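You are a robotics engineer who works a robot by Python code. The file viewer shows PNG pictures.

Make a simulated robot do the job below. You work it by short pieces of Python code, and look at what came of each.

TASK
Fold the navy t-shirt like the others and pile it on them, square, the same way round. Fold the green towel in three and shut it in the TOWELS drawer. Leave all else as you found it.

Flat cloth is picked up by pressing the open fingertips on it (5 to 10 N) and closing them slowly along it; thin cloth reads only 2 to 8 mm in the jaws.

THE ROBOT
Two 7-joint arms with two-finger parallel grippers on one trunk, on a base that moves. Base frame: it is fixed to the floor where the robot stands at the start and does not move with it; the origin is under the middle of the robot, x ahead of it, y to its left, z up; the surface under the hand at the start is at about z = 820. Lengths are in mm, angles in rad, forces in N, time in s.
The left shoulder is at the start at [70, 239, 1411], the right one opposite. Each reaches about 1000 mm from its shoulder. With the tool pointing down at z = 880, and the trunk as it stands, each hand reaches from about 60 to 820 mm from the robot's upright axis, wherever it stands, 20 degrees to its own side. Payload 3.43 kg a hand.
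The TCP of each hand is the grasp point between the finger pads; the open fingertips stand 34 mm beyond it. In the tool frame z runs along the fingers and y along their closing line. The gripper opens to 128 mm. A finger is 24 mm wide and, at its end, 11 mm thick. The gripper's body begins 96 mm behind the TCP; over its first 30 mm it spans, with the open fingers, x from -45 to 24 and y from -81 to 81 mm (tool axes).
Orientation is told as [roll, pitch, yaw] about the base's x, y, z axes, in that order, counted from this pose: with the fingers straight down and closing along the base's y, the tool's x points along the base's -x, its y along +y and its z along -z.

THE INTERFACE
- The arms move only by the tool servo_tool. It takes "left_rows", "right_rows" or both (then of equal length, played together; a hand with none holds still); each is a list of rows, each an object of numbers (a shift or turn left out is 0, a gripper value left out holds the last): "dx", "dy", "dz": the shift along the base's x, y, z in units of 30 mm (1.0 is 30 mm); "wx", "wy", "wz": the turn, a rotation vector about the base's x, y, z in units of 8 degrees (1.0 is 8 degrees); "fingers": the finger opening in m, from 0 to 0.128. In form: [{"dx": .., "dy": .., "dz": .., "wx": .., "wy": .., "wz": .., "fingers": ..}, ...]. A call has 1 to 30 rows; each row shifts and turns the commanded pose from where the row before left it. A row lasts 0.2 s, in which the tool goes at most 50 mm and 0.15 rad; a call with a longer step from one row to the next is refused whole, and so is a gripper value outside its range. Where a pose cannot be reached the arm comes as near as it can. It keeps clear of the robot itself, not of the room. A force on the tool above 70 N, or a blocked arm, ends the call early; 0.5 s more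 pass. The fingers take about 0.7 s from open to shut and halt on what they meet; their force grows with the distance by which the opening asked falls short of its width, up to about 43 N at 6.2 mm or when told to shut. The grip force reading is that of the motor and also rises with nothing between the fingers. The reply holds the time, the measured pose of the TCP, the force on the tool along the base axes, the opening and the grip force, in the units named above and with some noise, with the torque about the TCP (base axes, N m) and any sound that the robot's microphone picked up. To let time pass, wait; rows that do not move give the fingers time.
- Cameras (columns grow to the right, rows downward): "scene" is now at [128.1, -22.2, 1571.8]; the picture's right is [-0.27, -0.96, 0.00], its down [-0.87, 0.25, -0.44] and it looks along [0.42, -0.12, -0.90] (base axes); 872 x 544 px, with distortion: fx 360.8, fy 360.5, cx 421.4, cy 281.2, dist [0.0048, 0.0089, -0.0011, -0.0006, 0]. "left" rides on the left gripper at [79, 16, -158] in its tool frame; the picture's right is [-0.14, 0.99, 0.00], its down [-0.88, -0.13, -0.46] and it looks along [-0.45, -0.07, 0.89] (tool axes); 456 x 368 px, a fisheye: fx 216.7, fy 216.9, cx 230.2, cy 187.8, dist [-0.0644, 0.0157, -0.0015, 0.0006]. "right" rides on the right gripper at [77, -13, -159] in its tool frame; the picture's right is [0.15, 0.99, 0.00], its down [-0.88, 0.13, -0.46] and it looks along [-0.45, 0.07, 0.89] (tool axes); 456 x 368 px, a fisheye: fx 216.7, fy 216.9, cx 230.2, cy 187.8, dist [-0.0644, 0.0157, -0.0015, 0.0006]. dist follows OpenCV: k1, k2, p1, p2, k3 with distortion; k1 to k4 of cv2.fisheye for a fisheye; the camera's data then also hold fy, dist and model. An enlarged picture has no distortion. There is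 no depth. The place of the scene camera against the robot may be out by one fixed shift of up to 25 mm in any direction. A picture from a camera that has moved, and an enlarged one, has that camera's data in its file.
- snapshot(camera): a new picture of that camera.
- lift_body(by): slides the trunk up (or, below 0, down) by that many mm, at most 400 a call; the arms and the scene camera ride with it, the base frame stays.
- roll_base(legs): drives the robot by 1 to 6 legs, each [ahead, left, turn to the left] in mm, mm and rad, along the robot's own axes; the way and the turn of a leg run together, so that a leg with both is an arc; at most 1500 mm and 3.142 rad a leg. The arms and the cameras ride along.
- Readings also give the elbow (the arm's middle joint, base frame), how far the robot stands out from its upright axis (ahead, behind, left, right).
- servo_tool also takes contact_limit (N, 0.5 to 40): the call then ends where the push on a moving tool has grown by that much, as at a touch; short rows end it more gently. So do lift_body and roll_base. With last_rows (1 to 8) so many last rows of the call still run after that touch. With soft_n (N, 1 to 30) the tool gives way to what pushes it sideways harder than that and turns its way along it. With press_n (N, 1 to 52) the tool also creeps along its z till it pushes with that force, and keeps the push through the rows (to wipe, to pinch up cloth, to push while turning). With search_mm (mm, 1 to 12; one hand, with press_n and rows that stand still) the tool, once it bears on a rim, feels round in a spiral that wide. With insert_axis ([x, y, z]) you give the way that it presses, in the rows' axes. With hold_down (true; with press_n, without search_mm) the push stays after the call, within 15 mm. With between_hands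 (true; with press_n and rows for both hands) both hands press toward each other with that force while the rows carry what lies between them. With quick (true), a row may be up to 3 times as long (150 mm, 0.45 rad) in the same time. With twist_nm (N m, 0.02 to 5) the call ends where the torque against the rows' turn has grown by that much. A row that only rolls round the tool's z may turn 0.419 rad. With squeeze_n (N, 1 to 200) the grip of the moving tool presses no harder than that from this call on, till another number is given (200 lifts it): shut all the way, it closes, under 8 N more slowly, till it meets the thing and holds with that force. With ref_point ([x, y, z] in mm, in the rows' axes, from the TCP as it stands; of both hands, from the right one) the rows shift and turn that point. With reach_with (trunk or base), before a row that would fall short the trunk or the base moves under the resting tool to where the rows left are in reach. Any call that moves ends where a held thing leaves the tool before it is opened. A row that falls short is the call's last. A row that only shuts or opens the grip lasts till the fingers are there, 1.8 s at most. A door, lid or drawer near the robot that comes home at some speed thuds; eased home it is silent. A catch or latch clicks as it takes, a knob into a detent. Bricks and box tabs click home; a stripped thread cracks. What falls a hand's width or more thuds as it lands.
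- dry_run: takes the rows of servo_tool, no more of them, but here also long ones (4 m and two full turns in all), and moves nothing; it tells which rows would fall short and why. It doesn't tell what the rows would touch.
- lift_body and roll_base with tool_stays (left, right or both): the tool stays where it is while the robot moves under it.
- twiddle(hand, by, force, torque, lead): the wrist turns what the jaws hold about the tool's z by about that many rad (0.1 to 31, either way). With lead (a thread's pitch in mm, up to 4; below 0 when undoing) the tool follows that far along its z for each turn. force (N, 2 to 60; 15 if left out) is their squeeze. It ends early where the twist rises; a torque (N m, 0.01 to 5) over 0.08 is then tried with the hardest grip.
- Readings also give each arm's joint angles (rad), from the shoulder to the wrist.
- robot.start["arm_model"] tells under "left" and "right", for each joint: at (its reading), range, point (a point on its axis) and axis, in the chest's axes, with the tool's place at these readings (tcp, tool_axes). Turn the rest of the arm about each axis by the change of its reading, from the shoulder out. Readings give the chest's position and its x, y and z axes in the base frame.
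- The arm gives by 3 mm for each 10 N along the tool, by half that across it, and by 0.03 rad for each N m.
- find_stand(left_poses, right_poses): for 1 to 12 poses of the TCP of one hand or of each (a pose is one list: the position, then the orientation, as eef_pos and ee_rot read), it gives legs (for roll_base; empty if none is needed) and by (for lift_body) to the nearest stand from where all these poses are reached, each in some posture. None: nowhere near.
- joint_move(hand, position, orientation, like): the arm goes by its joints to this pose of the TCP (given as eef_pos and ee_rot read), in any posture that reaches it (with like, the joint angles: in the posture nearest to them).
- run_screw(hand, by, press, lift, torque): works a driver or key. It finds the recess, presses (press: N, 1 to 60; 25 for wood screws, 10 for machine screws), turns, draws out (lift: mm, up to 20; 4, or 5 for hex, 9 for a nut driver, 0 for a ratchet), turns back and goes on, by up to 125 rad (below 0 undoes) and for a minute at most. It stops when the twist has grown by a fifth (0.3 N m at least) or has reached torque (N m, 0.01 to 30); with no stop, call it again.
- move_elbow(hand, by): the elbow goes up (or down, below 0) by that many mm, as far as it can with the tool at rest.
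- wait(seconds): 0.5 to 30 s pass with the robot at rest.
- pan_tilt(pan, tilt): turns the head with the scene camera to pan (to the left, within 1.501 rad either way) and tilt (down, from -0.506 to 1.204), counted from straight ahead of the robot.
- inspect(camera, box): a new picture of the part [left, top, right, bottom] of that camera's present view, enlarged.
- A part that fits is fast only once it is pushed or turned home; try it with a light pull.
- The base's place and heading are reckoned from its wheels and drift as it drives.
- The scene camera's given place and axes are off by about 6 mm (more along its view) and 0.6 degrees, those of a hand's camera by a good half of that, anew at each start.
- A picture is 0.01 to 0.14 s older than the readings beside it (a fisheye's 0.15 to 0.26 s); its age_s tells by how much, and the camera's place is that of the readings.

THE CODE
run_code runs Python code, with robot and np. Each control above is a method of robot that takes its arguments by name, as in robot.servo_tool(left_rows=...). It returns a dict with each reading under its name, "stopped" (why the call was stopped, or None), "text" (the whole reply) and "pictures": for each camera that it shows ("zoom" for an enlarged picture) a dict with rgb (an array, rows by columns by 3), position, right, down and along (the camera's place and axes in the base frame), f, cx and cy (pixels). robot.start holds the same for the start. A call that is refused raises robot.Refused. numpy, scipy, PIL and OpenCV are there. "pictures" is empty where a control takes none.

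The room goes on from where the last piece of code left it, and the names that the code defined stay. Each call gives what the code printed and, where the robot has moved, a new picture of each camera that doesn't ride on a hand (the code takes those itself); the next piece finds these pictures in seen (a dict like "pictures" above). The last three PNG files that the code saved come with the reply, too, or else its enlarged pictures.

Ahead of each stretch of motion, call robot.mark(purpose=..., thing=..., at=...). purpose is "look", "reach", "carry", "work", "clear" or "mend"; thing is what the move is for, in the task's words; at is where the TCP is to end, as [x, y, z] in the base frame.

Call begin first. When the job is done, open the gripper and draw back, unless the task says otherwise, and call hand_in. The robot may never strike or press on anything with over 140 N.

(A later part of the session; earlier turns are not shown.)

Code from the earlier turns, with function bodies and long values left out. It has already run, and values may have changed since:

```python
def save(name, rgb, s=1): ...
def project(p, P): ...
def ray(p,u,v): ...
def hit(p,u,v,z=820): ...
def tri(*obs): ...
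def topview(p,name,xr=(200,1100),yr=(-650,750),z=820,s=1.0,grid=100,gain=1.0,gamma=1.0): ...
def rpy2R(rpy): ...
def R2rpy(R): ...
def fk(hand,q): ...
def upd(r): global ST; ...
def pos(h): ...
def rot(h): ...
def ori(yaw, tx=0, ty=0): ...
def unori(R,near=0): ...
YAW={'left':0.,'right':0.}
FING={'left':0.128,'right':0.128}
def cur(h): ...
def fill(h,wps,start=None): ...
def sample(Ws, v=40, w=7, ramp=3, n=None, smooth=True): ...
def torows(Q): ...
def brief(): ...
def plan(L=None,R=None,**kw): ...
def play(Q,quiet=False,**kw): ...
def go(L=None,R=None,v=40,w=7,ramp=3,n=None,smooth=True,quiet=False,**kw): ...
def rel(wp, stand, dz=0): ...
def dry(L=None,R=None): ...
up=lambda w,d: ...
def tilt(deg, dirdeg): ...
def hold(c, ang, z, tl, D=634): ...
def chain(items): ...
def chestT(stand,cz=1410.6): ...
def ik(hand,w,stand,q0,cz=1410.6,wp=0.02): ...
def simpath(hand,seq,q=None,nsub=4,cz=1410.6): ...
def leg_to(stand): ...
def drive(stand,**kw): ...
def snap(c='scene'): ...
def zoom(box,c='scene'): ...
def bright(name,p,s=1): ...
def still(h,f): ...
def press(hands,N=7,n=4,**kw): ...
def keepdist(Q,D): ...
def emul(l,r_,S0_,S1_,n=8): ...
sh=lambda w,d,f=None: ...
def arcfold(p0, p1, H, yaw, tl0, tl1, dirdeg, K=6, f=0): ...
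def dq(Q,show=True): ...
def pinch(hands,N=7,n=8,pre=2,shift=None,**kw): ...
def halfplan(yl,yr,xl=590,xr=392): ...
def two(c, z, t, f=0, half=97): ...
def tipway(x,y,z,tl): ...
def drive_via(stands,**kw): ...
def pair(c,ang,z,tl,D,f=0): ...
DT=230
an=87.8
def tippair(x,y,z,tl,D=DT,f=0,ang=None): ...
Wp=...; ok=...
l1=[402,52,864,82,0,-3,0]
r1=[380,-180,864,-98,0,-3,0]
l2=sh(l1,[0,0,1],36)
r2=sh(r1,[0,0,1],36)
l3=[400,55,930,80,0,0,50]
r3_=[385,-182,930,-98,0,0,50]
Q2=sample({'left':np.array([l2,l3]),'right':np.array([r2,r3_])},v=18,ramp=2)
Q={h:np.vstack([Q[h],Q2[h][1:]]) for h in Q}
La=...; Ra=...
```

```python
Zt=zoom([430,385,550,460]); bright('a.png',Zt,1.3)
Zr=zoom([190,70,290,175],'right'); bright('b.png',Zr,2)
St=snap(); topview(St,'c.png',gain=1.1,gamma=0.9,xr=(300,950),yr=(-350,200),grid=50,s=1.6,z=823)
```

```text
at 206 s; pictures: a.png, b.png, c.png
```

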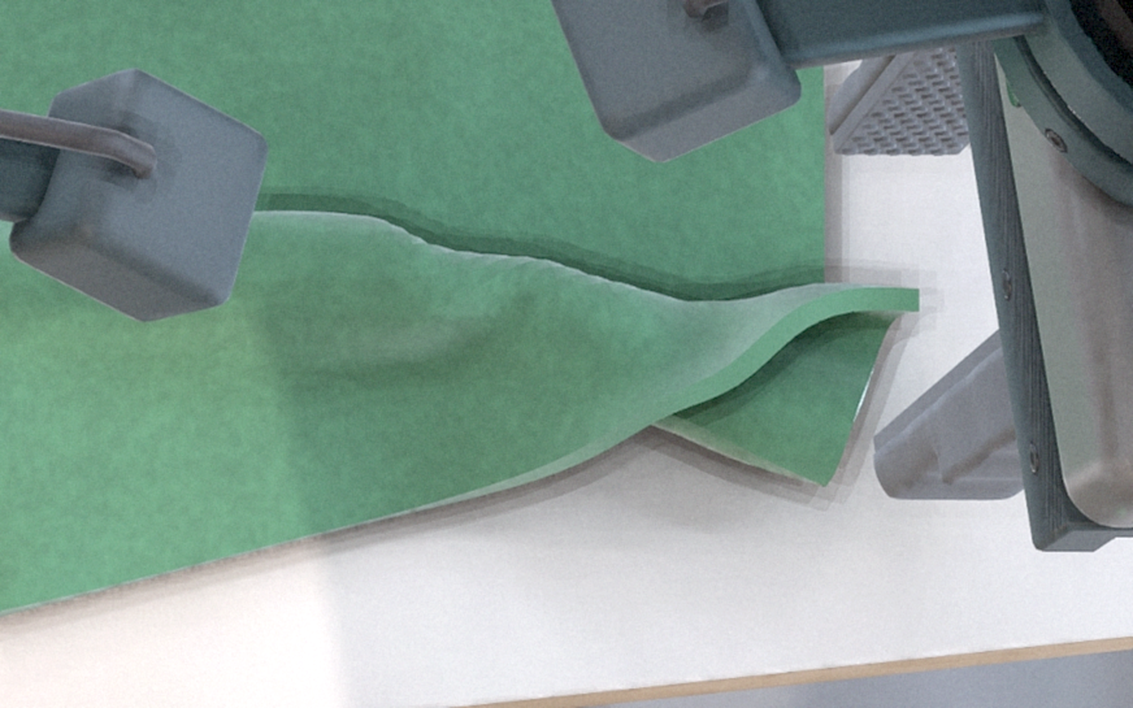

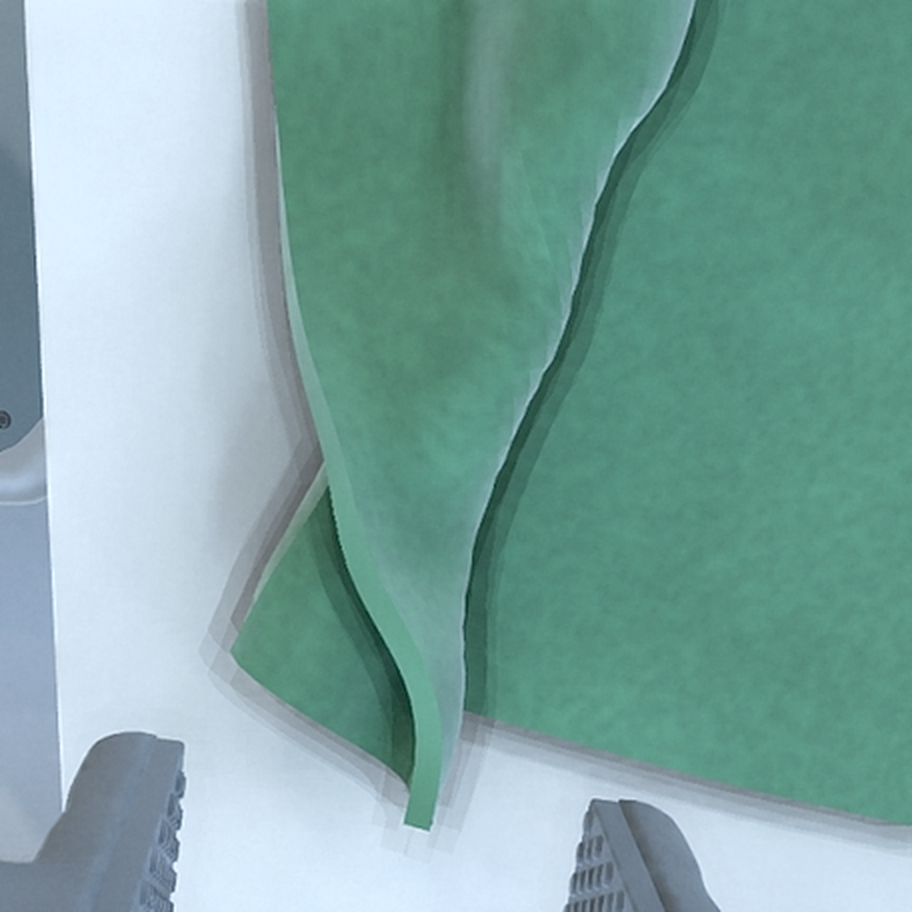

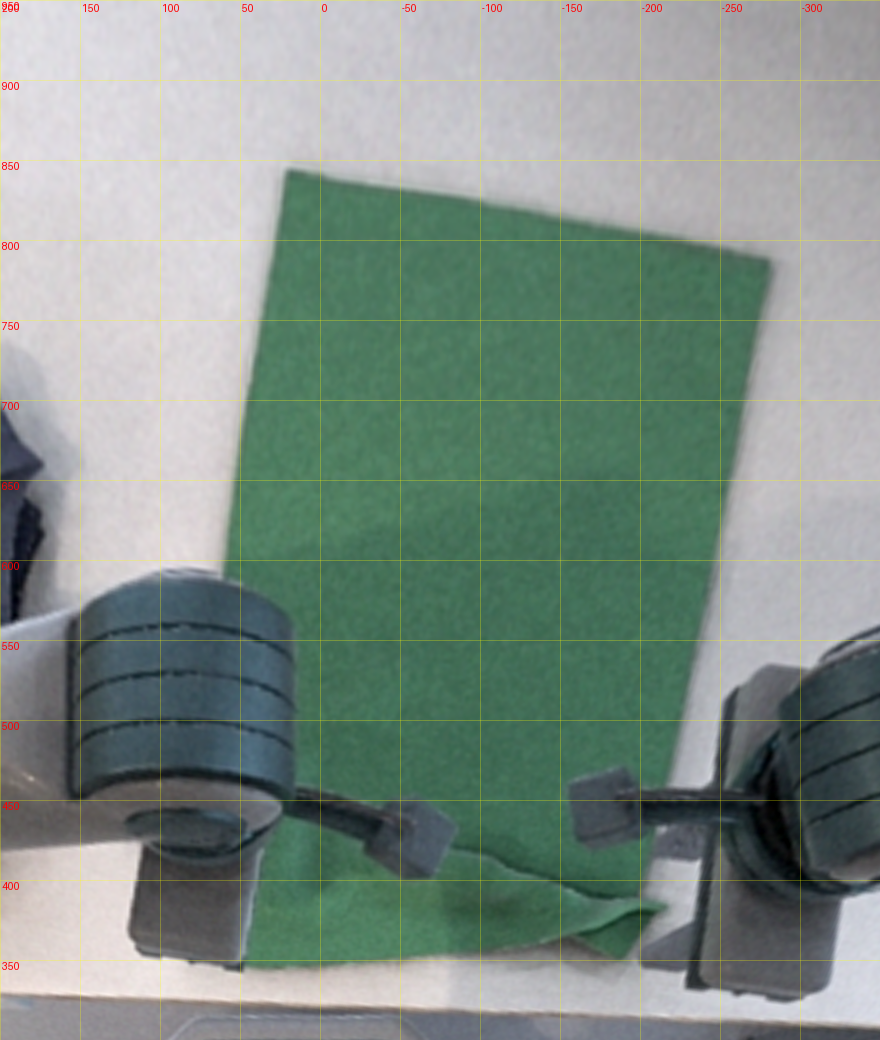

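```python
print('tip',tri((Zt,918/1.3,300/1.3),(Zr,418/2,828/2)),'low fold',tri((Zt,824/1.3,483/1.3),(Zr,232/2,652/2)), hit(Zt,824/1.3,483/1.3,824),hit(Zr,232/2,652/2,824))
topview(La,'a.png',gain=1.1,gamma=0.9,xr=(300,900),yr=(-150,200),grid=50,s=1.8,z=824)
topview(Ra,'b.png',gain=1.1,gamma=0.9,xr=(300,900),yr=(-350,50),grid=50,s=1.8,z=824)
Zl=zoom([200,110,300,200],'left'); bright('c.png',Zl,1.6); 
```

```text
tip (array([ 396.1, -242.1,  734.7]), [2.8, 2.8]) low fold (array([ 355.3, -193.1,  777.2]), [6.8, 6.8]) [ 349.2 -187.7  824. ] [ 359.7 -173.9  824. ]
at 206 s; pictures: a.png, b.png, c.png
```

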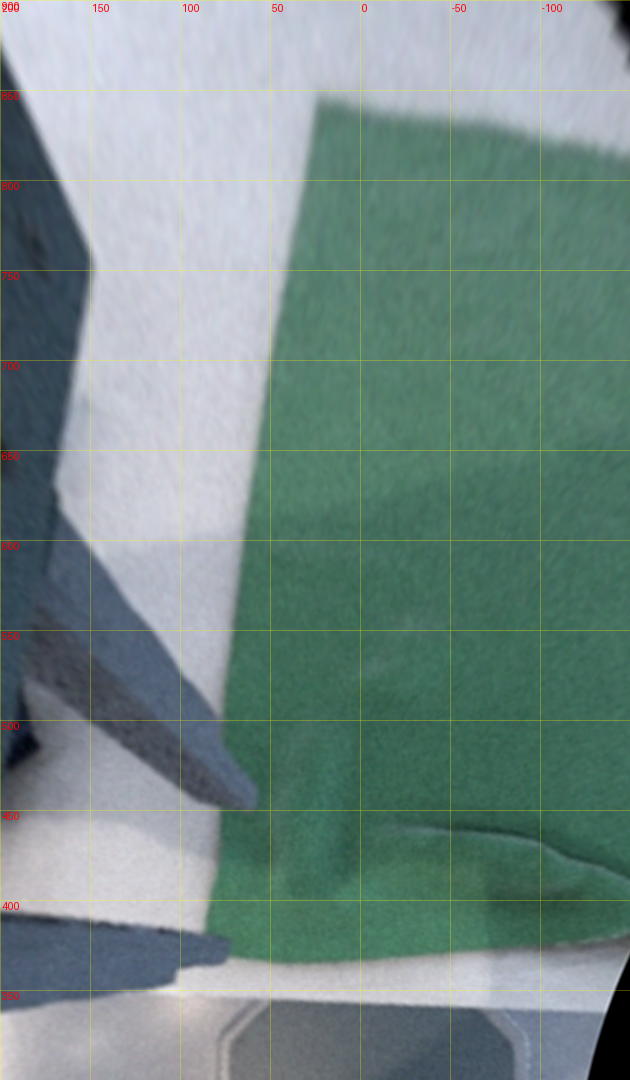

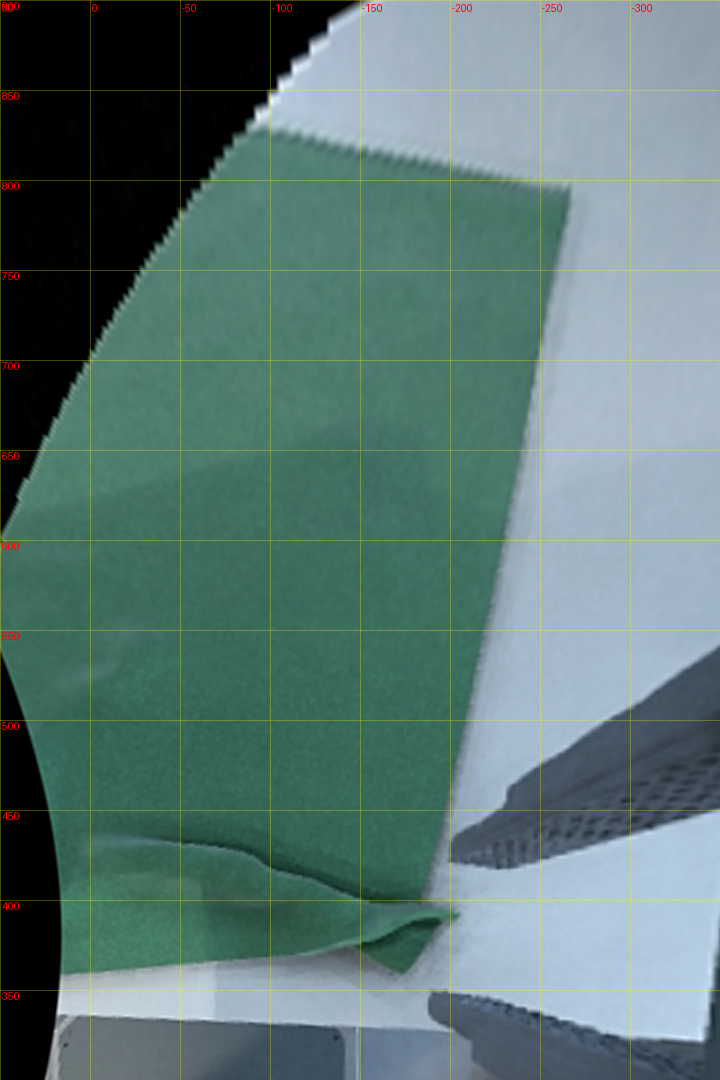

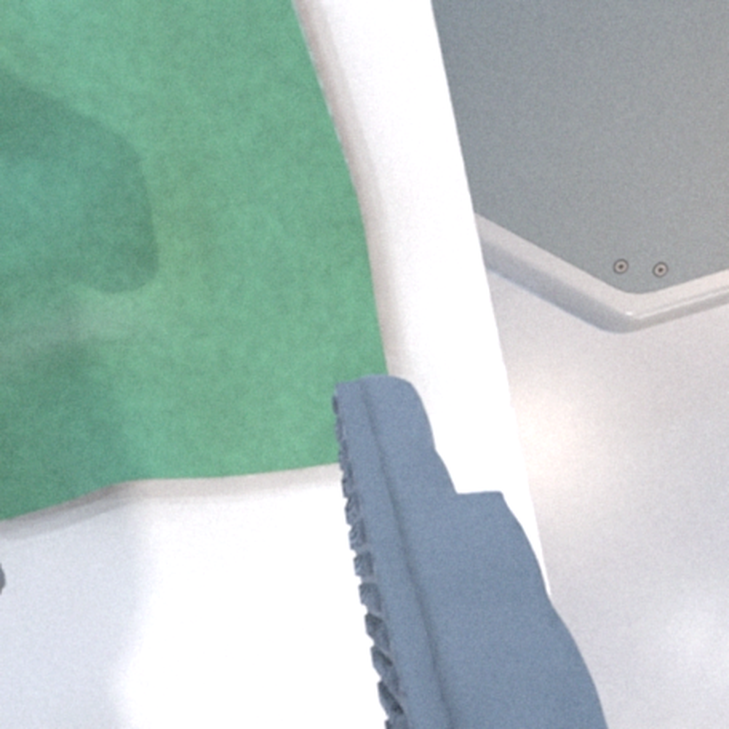

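```python
yl,yr=79.5,-100.5; ad=-10.5
def tw(tip,yaw,tl,f=0):   # fingertip point -> TCP waypoint; tl>0 leans the fingers away from the robot
    t=tilt(abs(tl),ad if tl>=0 else ad+180); d=ori(yaw,*t)[:,2]*34
    return [tip[0]-d[0],tip[1]-d[1],tip[2]-d[2],yaw,t[0],t[1],f]
gL=[393,62,864,yl,0,0,44]; gR=[391,-188,866,yr,0,0,36]
fL=[tw((422,66,862),yl,-3),tw((450,70,895),yl,-8),tw((517,62,916),yl,-14),tw((588,48,888),yl,-20),tw((615,43,839),yl,-24)]
fR=[tw((392,-190,885),yr,-8),tw((405,-192,930),yr,-14),tw((468,-200,952),yr,-18),tw((566,-218,908),yr,-22),tw((603,-225,840),yr,-24)]
dq(plan([gL,sh(gL,[17,-3,-6])]+fL,[gR,gR]+fR,v=20,w=4))
```

```text
27 every row is in reach
at 206 s; pictures: scene
```

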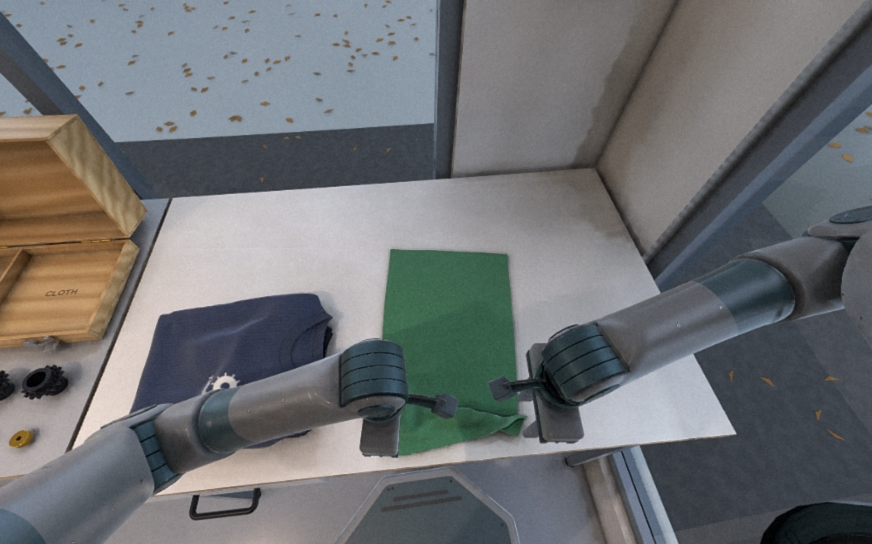

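```python
robot.mark(purpose='reach',thing='green towel',at=gL[:3])
go([gL],[gR],v=16,ramp=2)
bright('c.png',zoom([170,100,310,240],'right'),1.6)
r=upd(robot.servo_tool(right_rows=[dict(fingers=0.024),dict(fingers=0.012),dict(fingers=0.0)])); FING['right']=0.
pinch(['left'],N=6,n=8,pre=3,shift={'left':[15,-3]})
bright('a.png',zoom([130,80,330,280],'left'),1.5); bright('b.png',zoom([130,80,330,280],'right'),1.5)
```

```text
left [392.7  62.3 863.9  79.5   0.    0. ] grip 44.0 0.0 F [-0.4, -5.8, -2.0] elbow [353.0, 394.0, 1041.0] q [0.414, 0.38, -1.368, 2.155, 0.496, -1.833, 2.896]
right [ 390.7 -187.8  866.2 -100.4    0.3   -0.1] grip 36.2 0.0 F [1.8, 0.6, 0.5] elbow [419.0, -506.0, 1213.0] q [0.923, 0.817, -1.983, 2.32, -2.538, 1.316, 0.339]
t 208.5 base [108.2, 28.4, -0.004] out [400.0, 300.0, 440.0, 610.0] chest z 1413.3 stopped None
[]
left [407.2  58.4 858.   79.4  -0.5   0.1] grip 4.2 42.5 F [-3.5, -4.7, 5.2] elbow [357.0, 392.0, 1042.0] q [0.422, 0.374, -1.347, 2.114, 0.511, -1.803, 2.861]
right [ 390.5 -188.   866.  -100.4    0.3   -0.2] grip 3.0 12.9 F [2.0, 0.4, 0.3] elbow [418.0, -507.0, 1213.0] q [0.92, 0.817, -1.981, 2.318, -2.539, 1.318, 0.339]
t 217.5 base [108.2, 28.4, -0.004] out [390.0, 300.0, 440.0, 610.0] chest z 1413.3 stopped None
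at 217 s; pictures: scene, c.png, a.png, b.png
```

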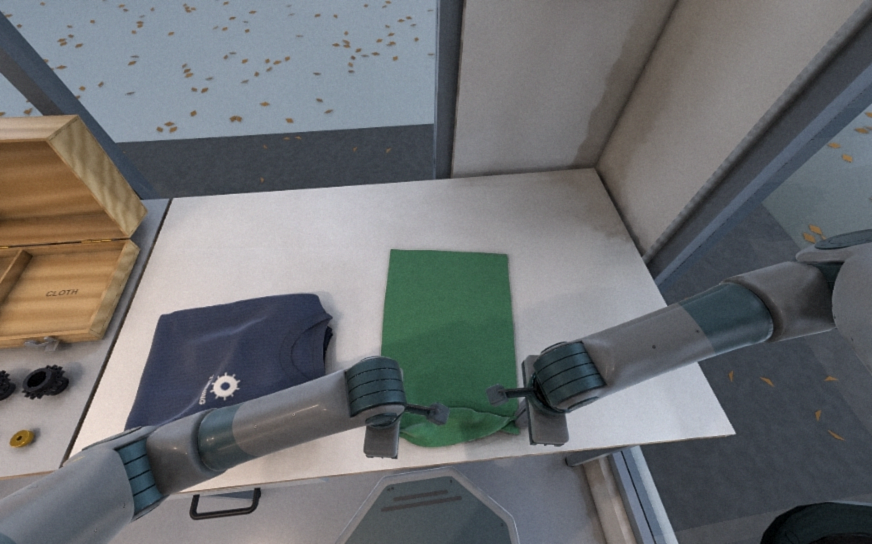

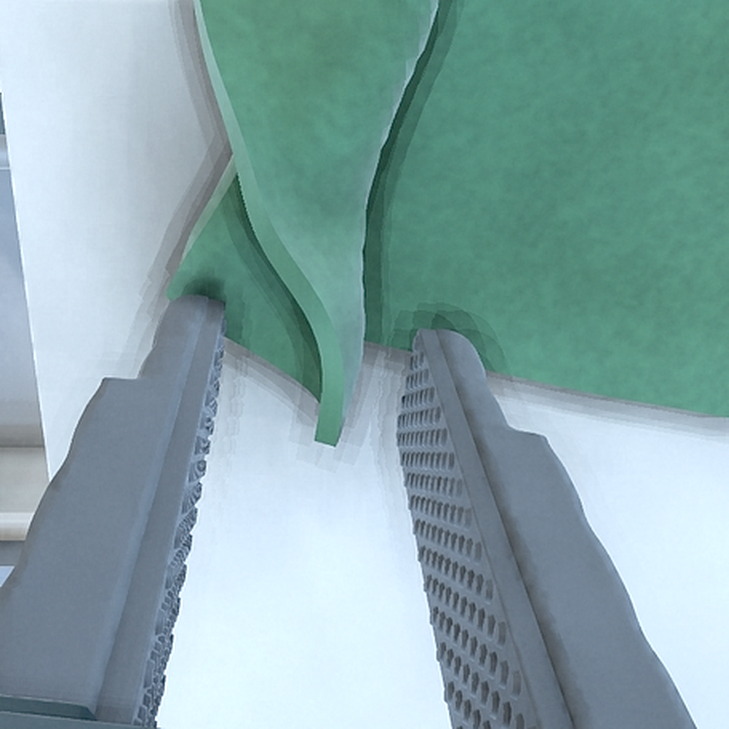

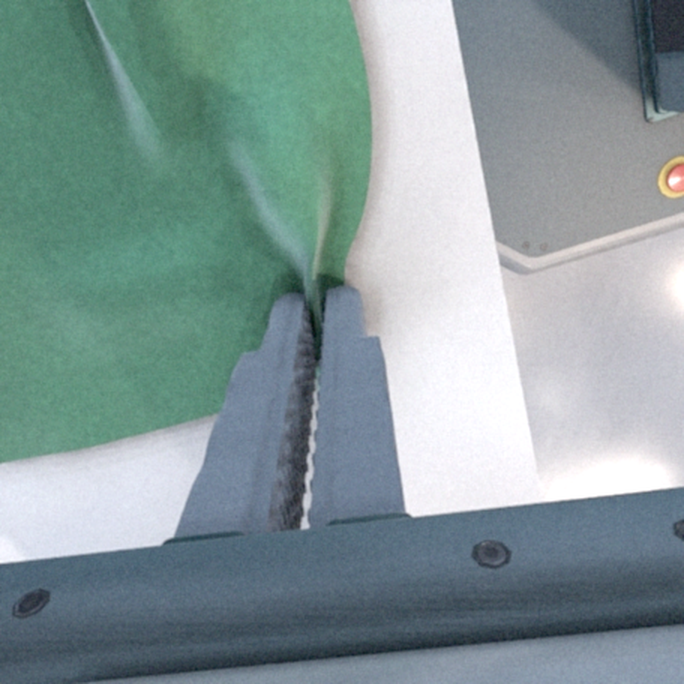

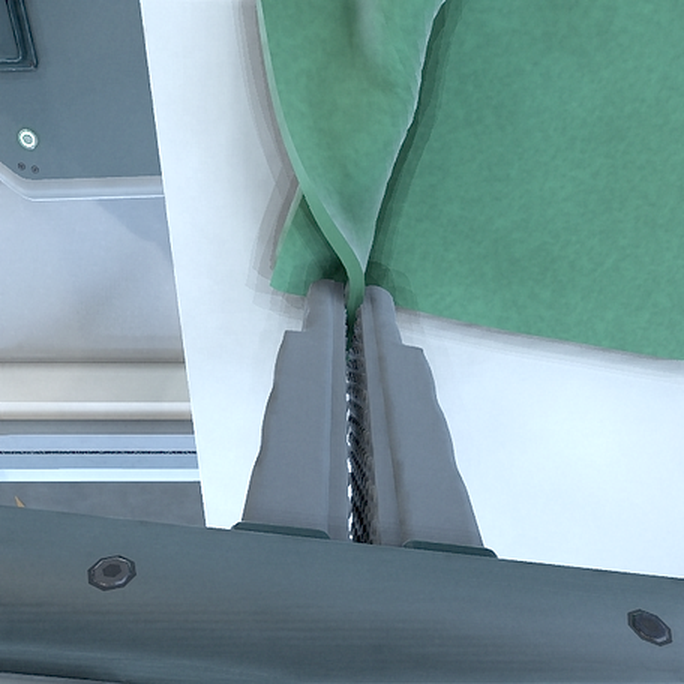

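```python
robot.mark(purpose='work',thing='green towel',at=fL[-1][:3])
Q=plan(fL[:3],fR[:3],v=18,w=4,ramp=2)
if dq(Q):
    play(Q)
    La=snap('left');Ra=snap('right');bright('a.png',La,2);bright('b.png',Ra,2); bright('c.png',zoom([350,230,560,450]),1.2)
```

```text
12 every row is in reach
left [526.   60.2 946.5  79.8   2.6  13.7] grip 4.0 42.3 F [-2.0, -6.3, -2.0] elbow [485.0, 372.0, 1129.0] q [0.792, 0.328, -1.258, 1.883, 1.098, -1.864, 2.815]
right [ 477.9 -201.9  984.1 -100.4    3.1   17.5] grip 3.0 12.6 F [2.0, 2.7, -0.7] elbow [458.0, -524.0, 1315.0] q [1.262, 0.874, -1.824, 2.183, -1.71, 1.314, -0.082]
t 220.4 base [108.2, 28.4, -0.004] out [520.0, 300.0, 420.0, 620.0] chest z 1413.0 stopped None
at 220 s; pictures: scene, a.png, b.png, c.png
```

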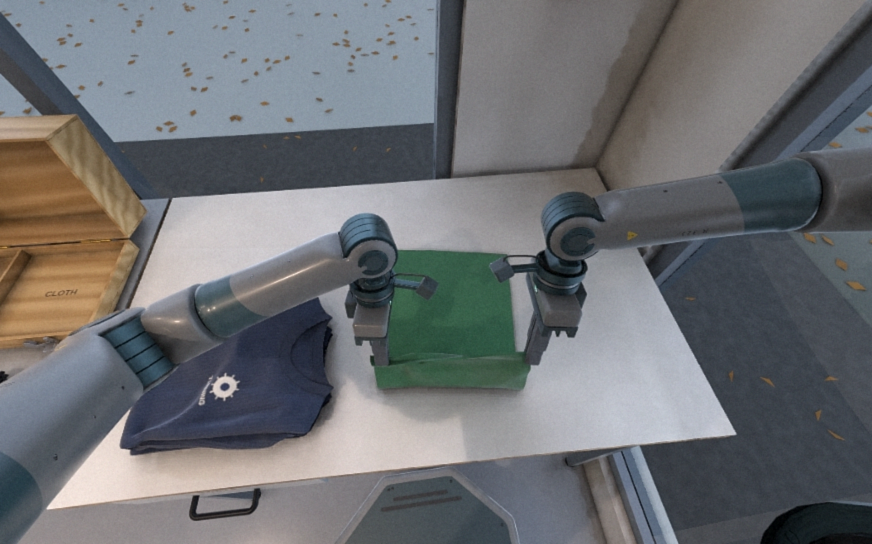

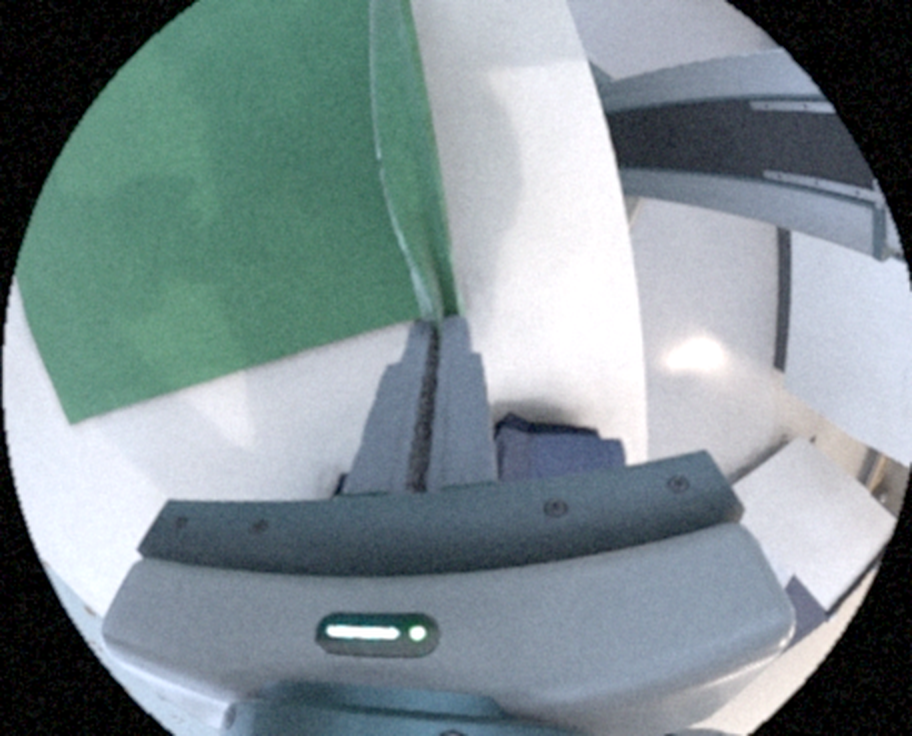

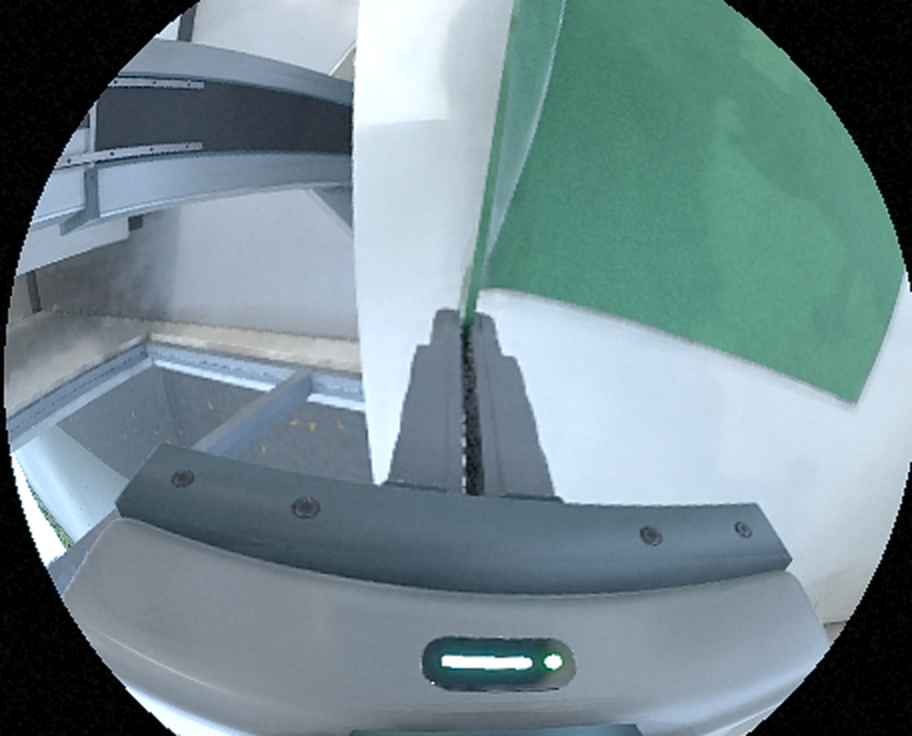

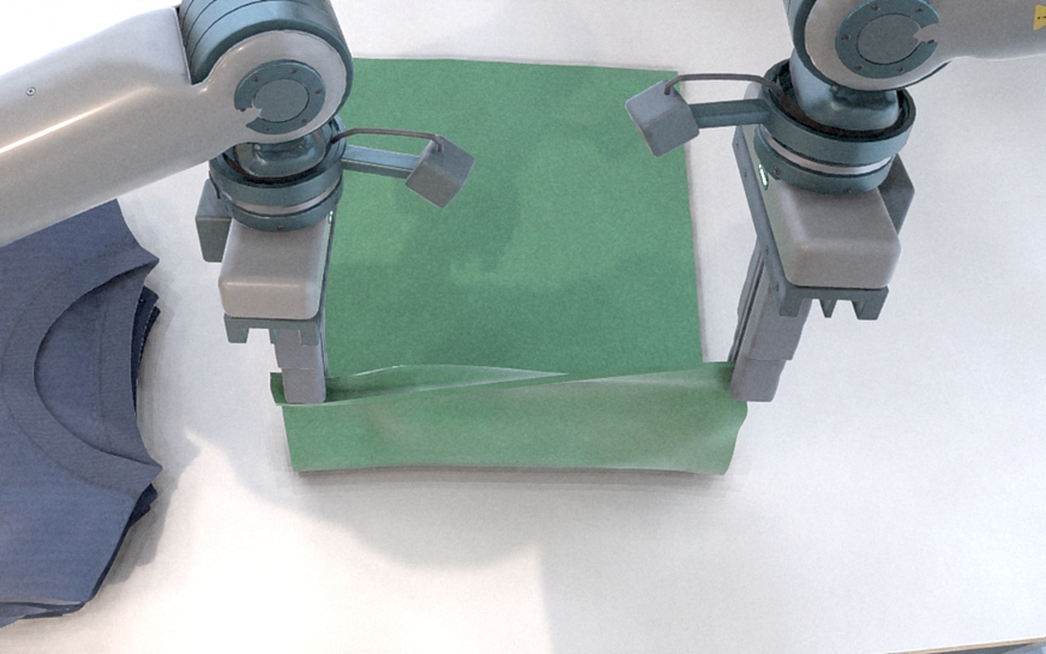

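```python
Lback,Rback=La,Ra
Q=plan(fL[3:],fR[3:],v=18,w=4,ramp=2)
if dq(Q):
    play(Q)
    La=snap('left');Ra=snap('right');St=snap()
    topview(St,'c.png',gain=1.1,gamma=0.9,xr=(400,900),yr=(-350,200),grid=50,s=1.8,z=826)
    topview(La,'a.png',gain=1.1,gamma=0.9,xr=(400,900),yr=(-350,200),grid=50,s=1.8,z=826)
    topview(Ra,'b.png',gain=1.1,gamma=0.9,xr=(400,900),yr=(-350,200),grid=50,s=1.8,z=826)
```

```text
13 every row is in reach
left [629.   41.  869.7  79.3   4.5  23.3] grip 4.0 43.4 F [-2.3, -6.2, -0.4] elbow [514.0, 289.0, 1142.0] q [0.862, 0.131, -1.255, 1.19, 1.147, -1.763, 2.386]
right [ 616.6 -227.1  870.8 -100.6    4.4   23.9] grip 3.0 12.4 F [2.2, 1.7, 0.5] elbow [501.0, -450.0, 1260.0] q [1.15, 0.653, -1.792, 1.438, -1.494, 1.299, -0.639]
t 223.5 base [108.2, 28.4, -0.004] out [680.0, 300.0, 350.0, 560.0] chest z 1412.7 stopped None
at 223 s; pictures: scene, c.png, a.png, b.png
```

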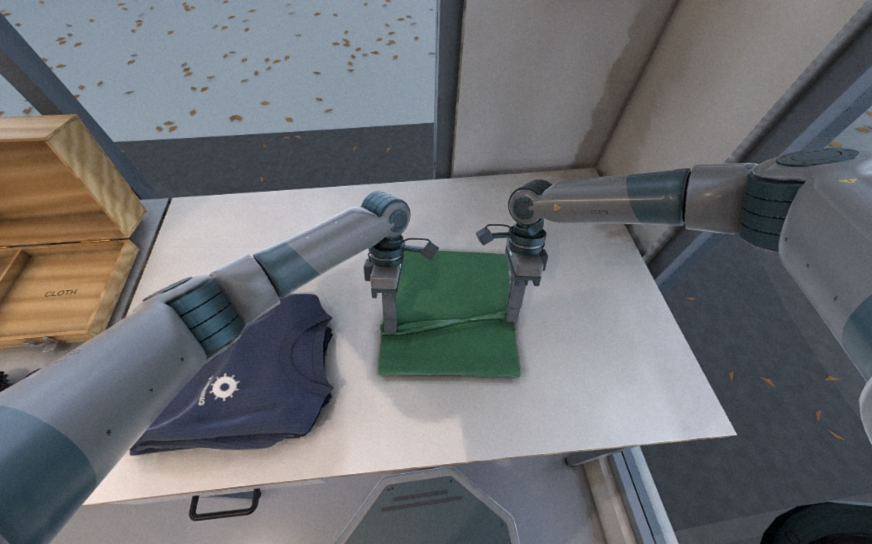

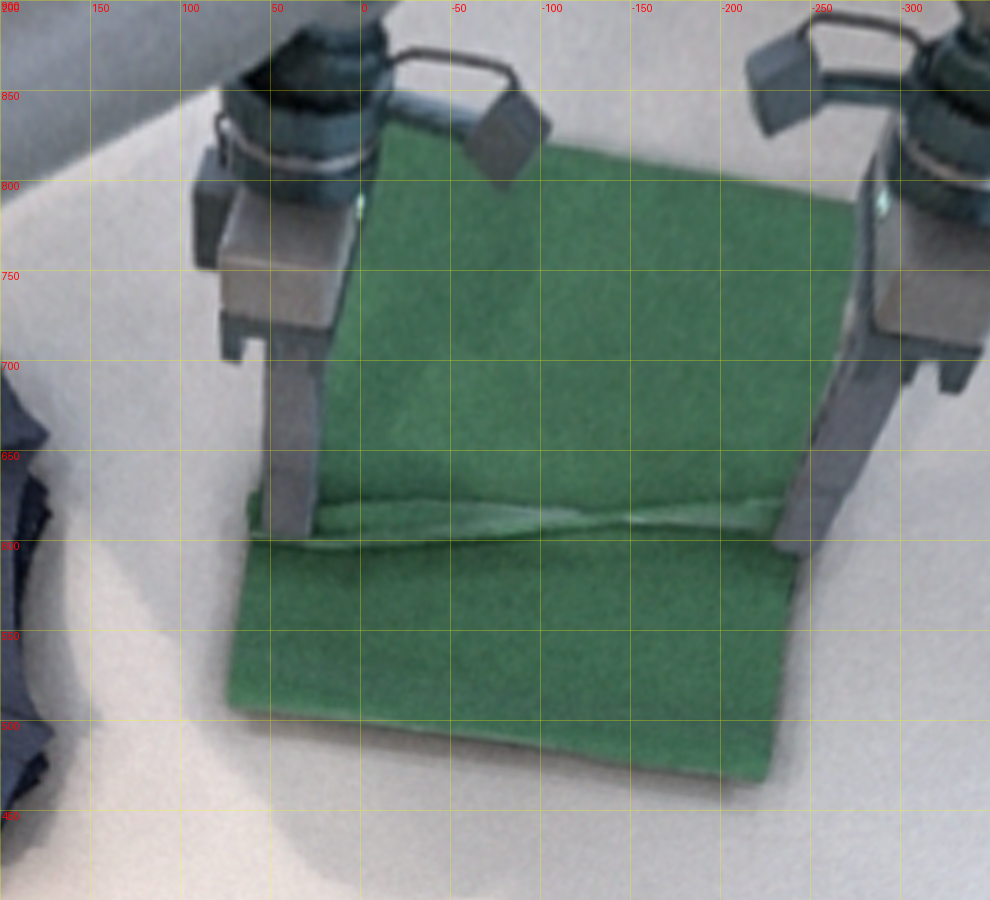

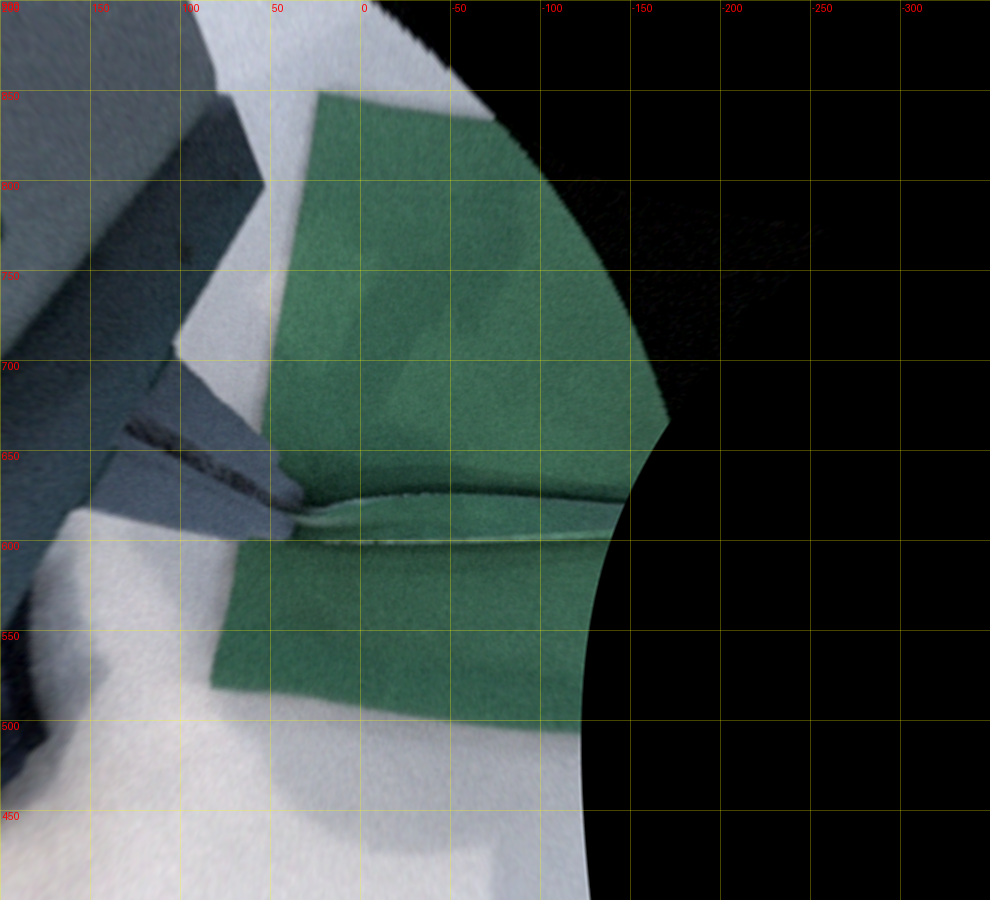

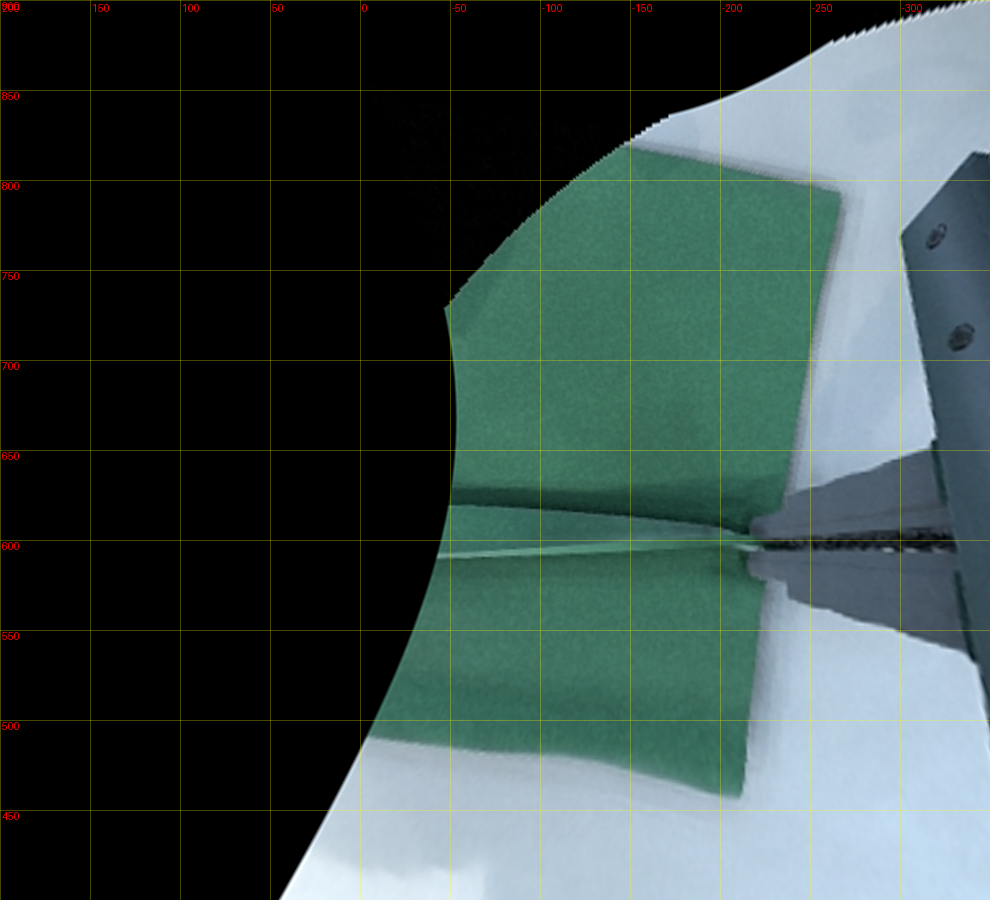

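```python
l=cur('left');r_=cur('right')
l2=sh(l,[0,0,-1],22); r2=sh(r_,[0,0,-1],22)
l3=sh(l2,[48,-9,0],22); r3_=sh(r2,[40,-7,2],22)
l4=[745,18,905,yl,*tilt(10,ad+180),40]; r4=[710,-236,905,yr,*tilt(10,ad+180),40]
l5=[811,5,895,yl,0,0,44]; r5=[766,-239,895,yr,0,0,44]
Q={'left':np.array([l,l2,l2]),'right':np.array([r_,r2,r2])}
Q2=sample({'left':np.array([l2,l3,l4,l5]),'right':np.array([r2,r3_,r4,r5])},v=18,w=4,ramp=2)
Q={h:np.vstack([Q[h],Q2[h][1:]]) for h in Q}
Qd={h:np.vstack([Q[h],np.array(up(Q[h][-1],-38))]) for h in Q}
if dq(Qd):
    robot.mark(purpose='reach',thing='green towel',at=[813,5,858])
    play(Q)
    La=snap('left');Ra=snap('right');St=snap()
    topview(St,'c.png',gain=1.1,gamma=0.9,xr=(400,900),yr=(-350,200),grid=50,s=1.8,z=826)
    topview(La,'a.png',gain=1.1,gamma=0.9,xr=(400,900),yr=(-350,200),grid=50,s=1.8,z=824)
    topview(Ra,'b.png',gain=1.1,gamma=0.9,xr=(400,900),yr=(-350,200),grid=50,s=1.8,z=824)
```

```text
16 every row is in reach
left [811.3   4.6 894.4  79.4   0.2   0.1] grip 43.0 0.1 F [-0.7, -5.7, -2.7] elbow [554.0, 219.0, 1205.0] q [1.038, -0.03, -1.25, 0.787, 0.962, -1.415, 2.173]
right [ 766.7 -240.   894.5 -100.6    0.2   -0.3] grip 43.5 0.0 F [1.7, 0.6, 0.3] elbow [526.0, -430.0, 1287.0] q [1.244, 0.597, -1.792, 1.323, -1.758, 1.112, -0.592]
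t 227.5 base [108.2, 28.4, -0.004] out [770.0, 300.0, 300.0, 540.0] chest z 1412.4 stopped None
at 228 s; pictures: scene, c.png, a.png, b.png
```

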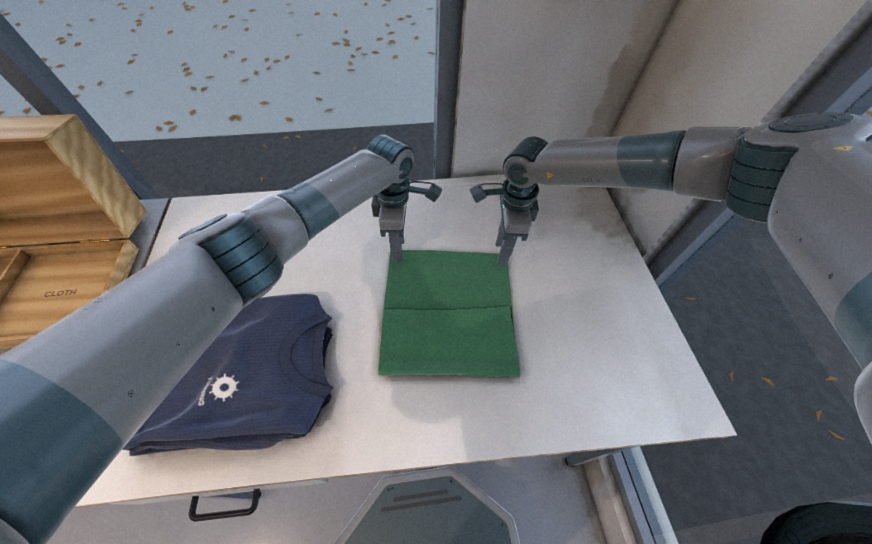

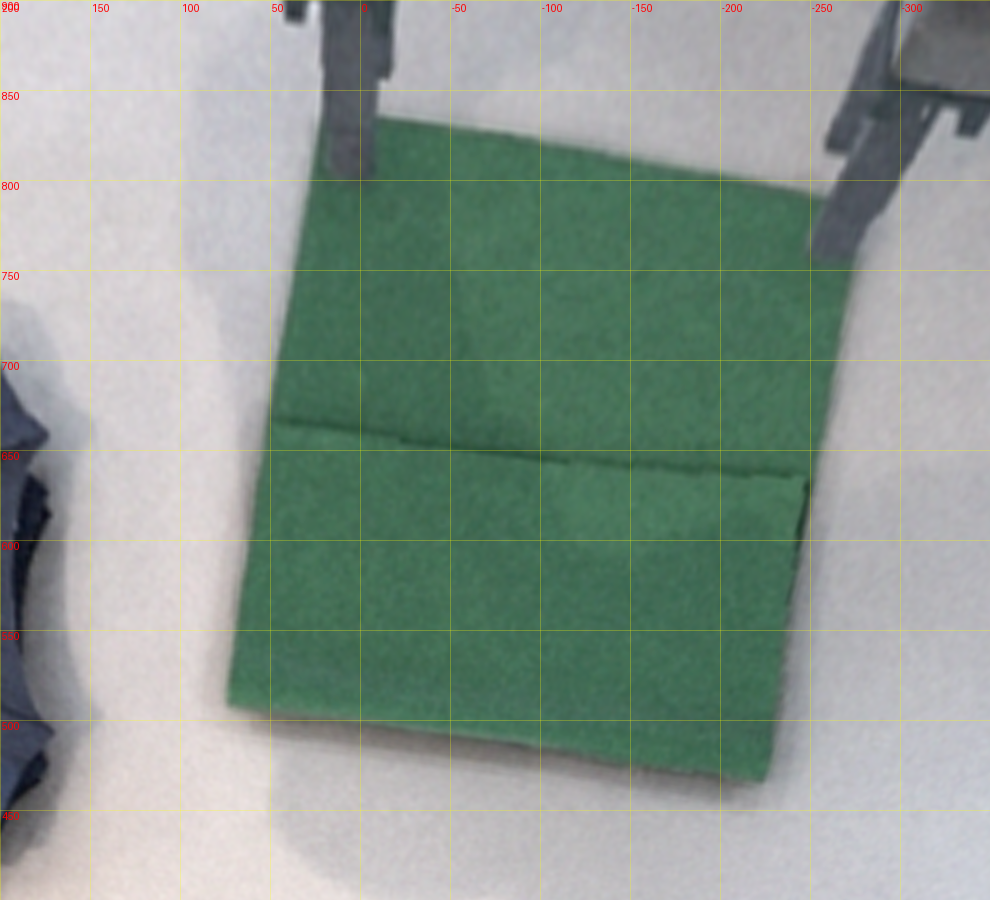

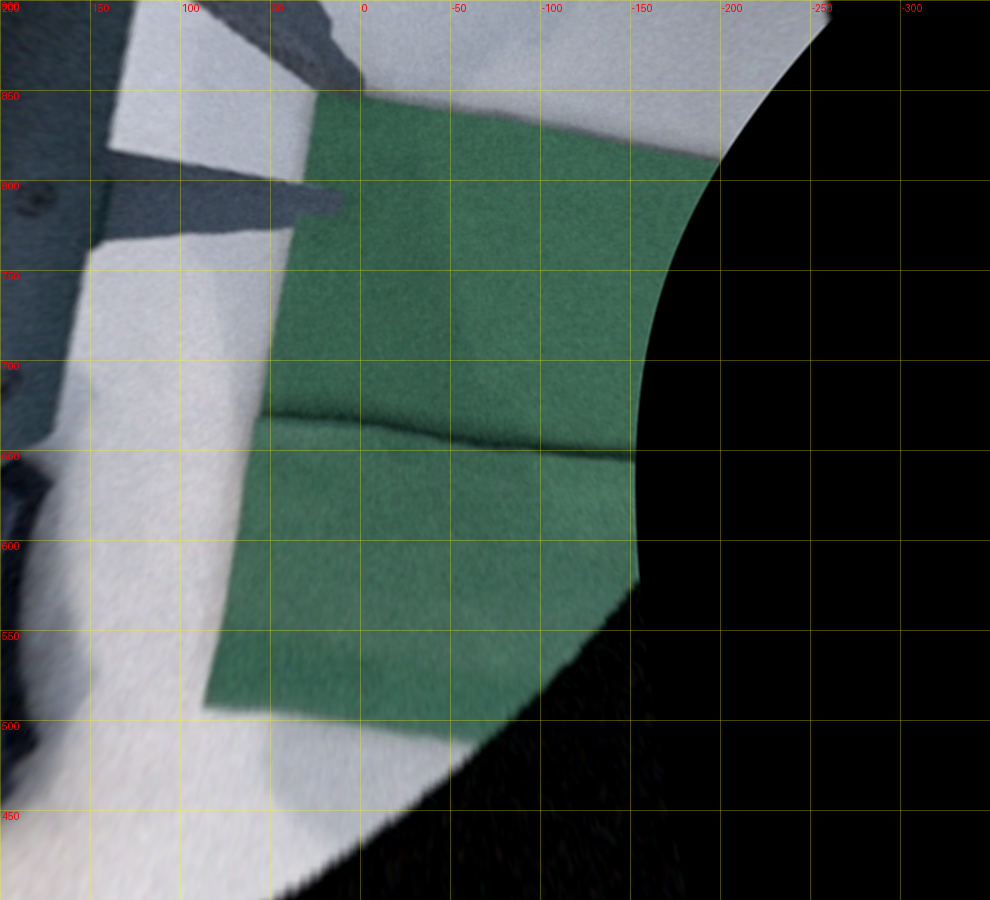

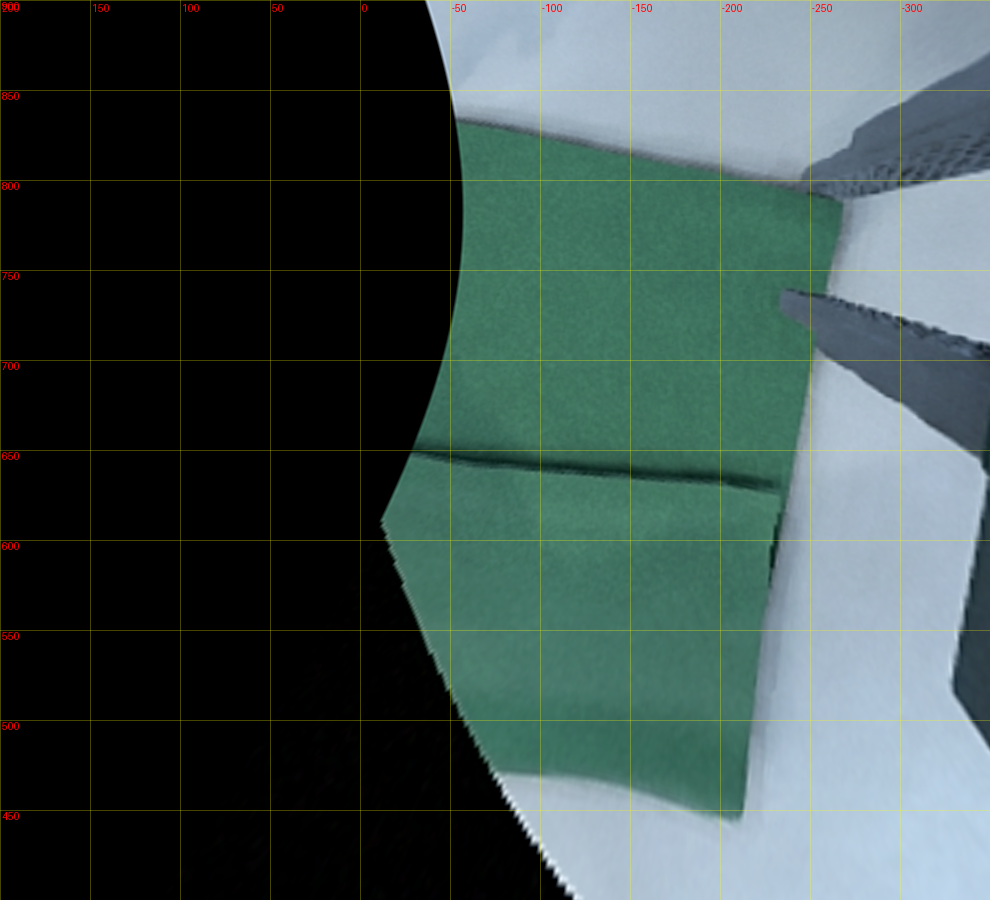

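```python
print(brief())
```

```text
left [811.3   4.6 894.4  79.4   0.2   0.1] grip 43.0 0.1 F [-0.7, -5.7, -2.7] elbow [554.0, 219.0, 1205.0] q [1.038, -0.03, -1.25, 0.787, 0.962, -1.415, 2.173]
right [ 766.7 -240.   894.5 -100.6    0.2   -0.3] grip 43.5 0.0 F [1.7, 0.6, 0.3] elbow [526.0, -430.0, 1287.0] q [1.244, 0.597, -1.792, 1.323, -1.758, 1.112, -0.592]
t 227.5 base [108.2, 28.4, -0.004] out [770.0, 300.0, 300.0, 540.0] chest z 1412.4 stopped None
None
at 228 s; pictures: none, as the robot has not moved
```

```python
S=snap('scene'); Lp=snap('left'); Rp=snap('right')
save('s.png',S['rgb'],1.5)
a=topview(Lp,'tl.png',xr=(400,950),yr=(-350,200),z=824,s=1.5,grid=50,gain=1.3,gamma=0.7)
b=topview(Rp,'tr.png',xr=(400,950),yr=(-350,200),z=824,s=1.5,grid=50,gain=1.3,gamma=0.7)
print(ad,yl,yr,FING,YAW)
```

```text
-10.5 79.5 -100.5 {'left': np.float64(0.044), 'right': np.float64(0.044)} {'left': np.float64(79.41220823652664), 'right': np.float64(-100.61184719243097)}
at 228 s; pictures: s.png, tl.png, tr.png
```

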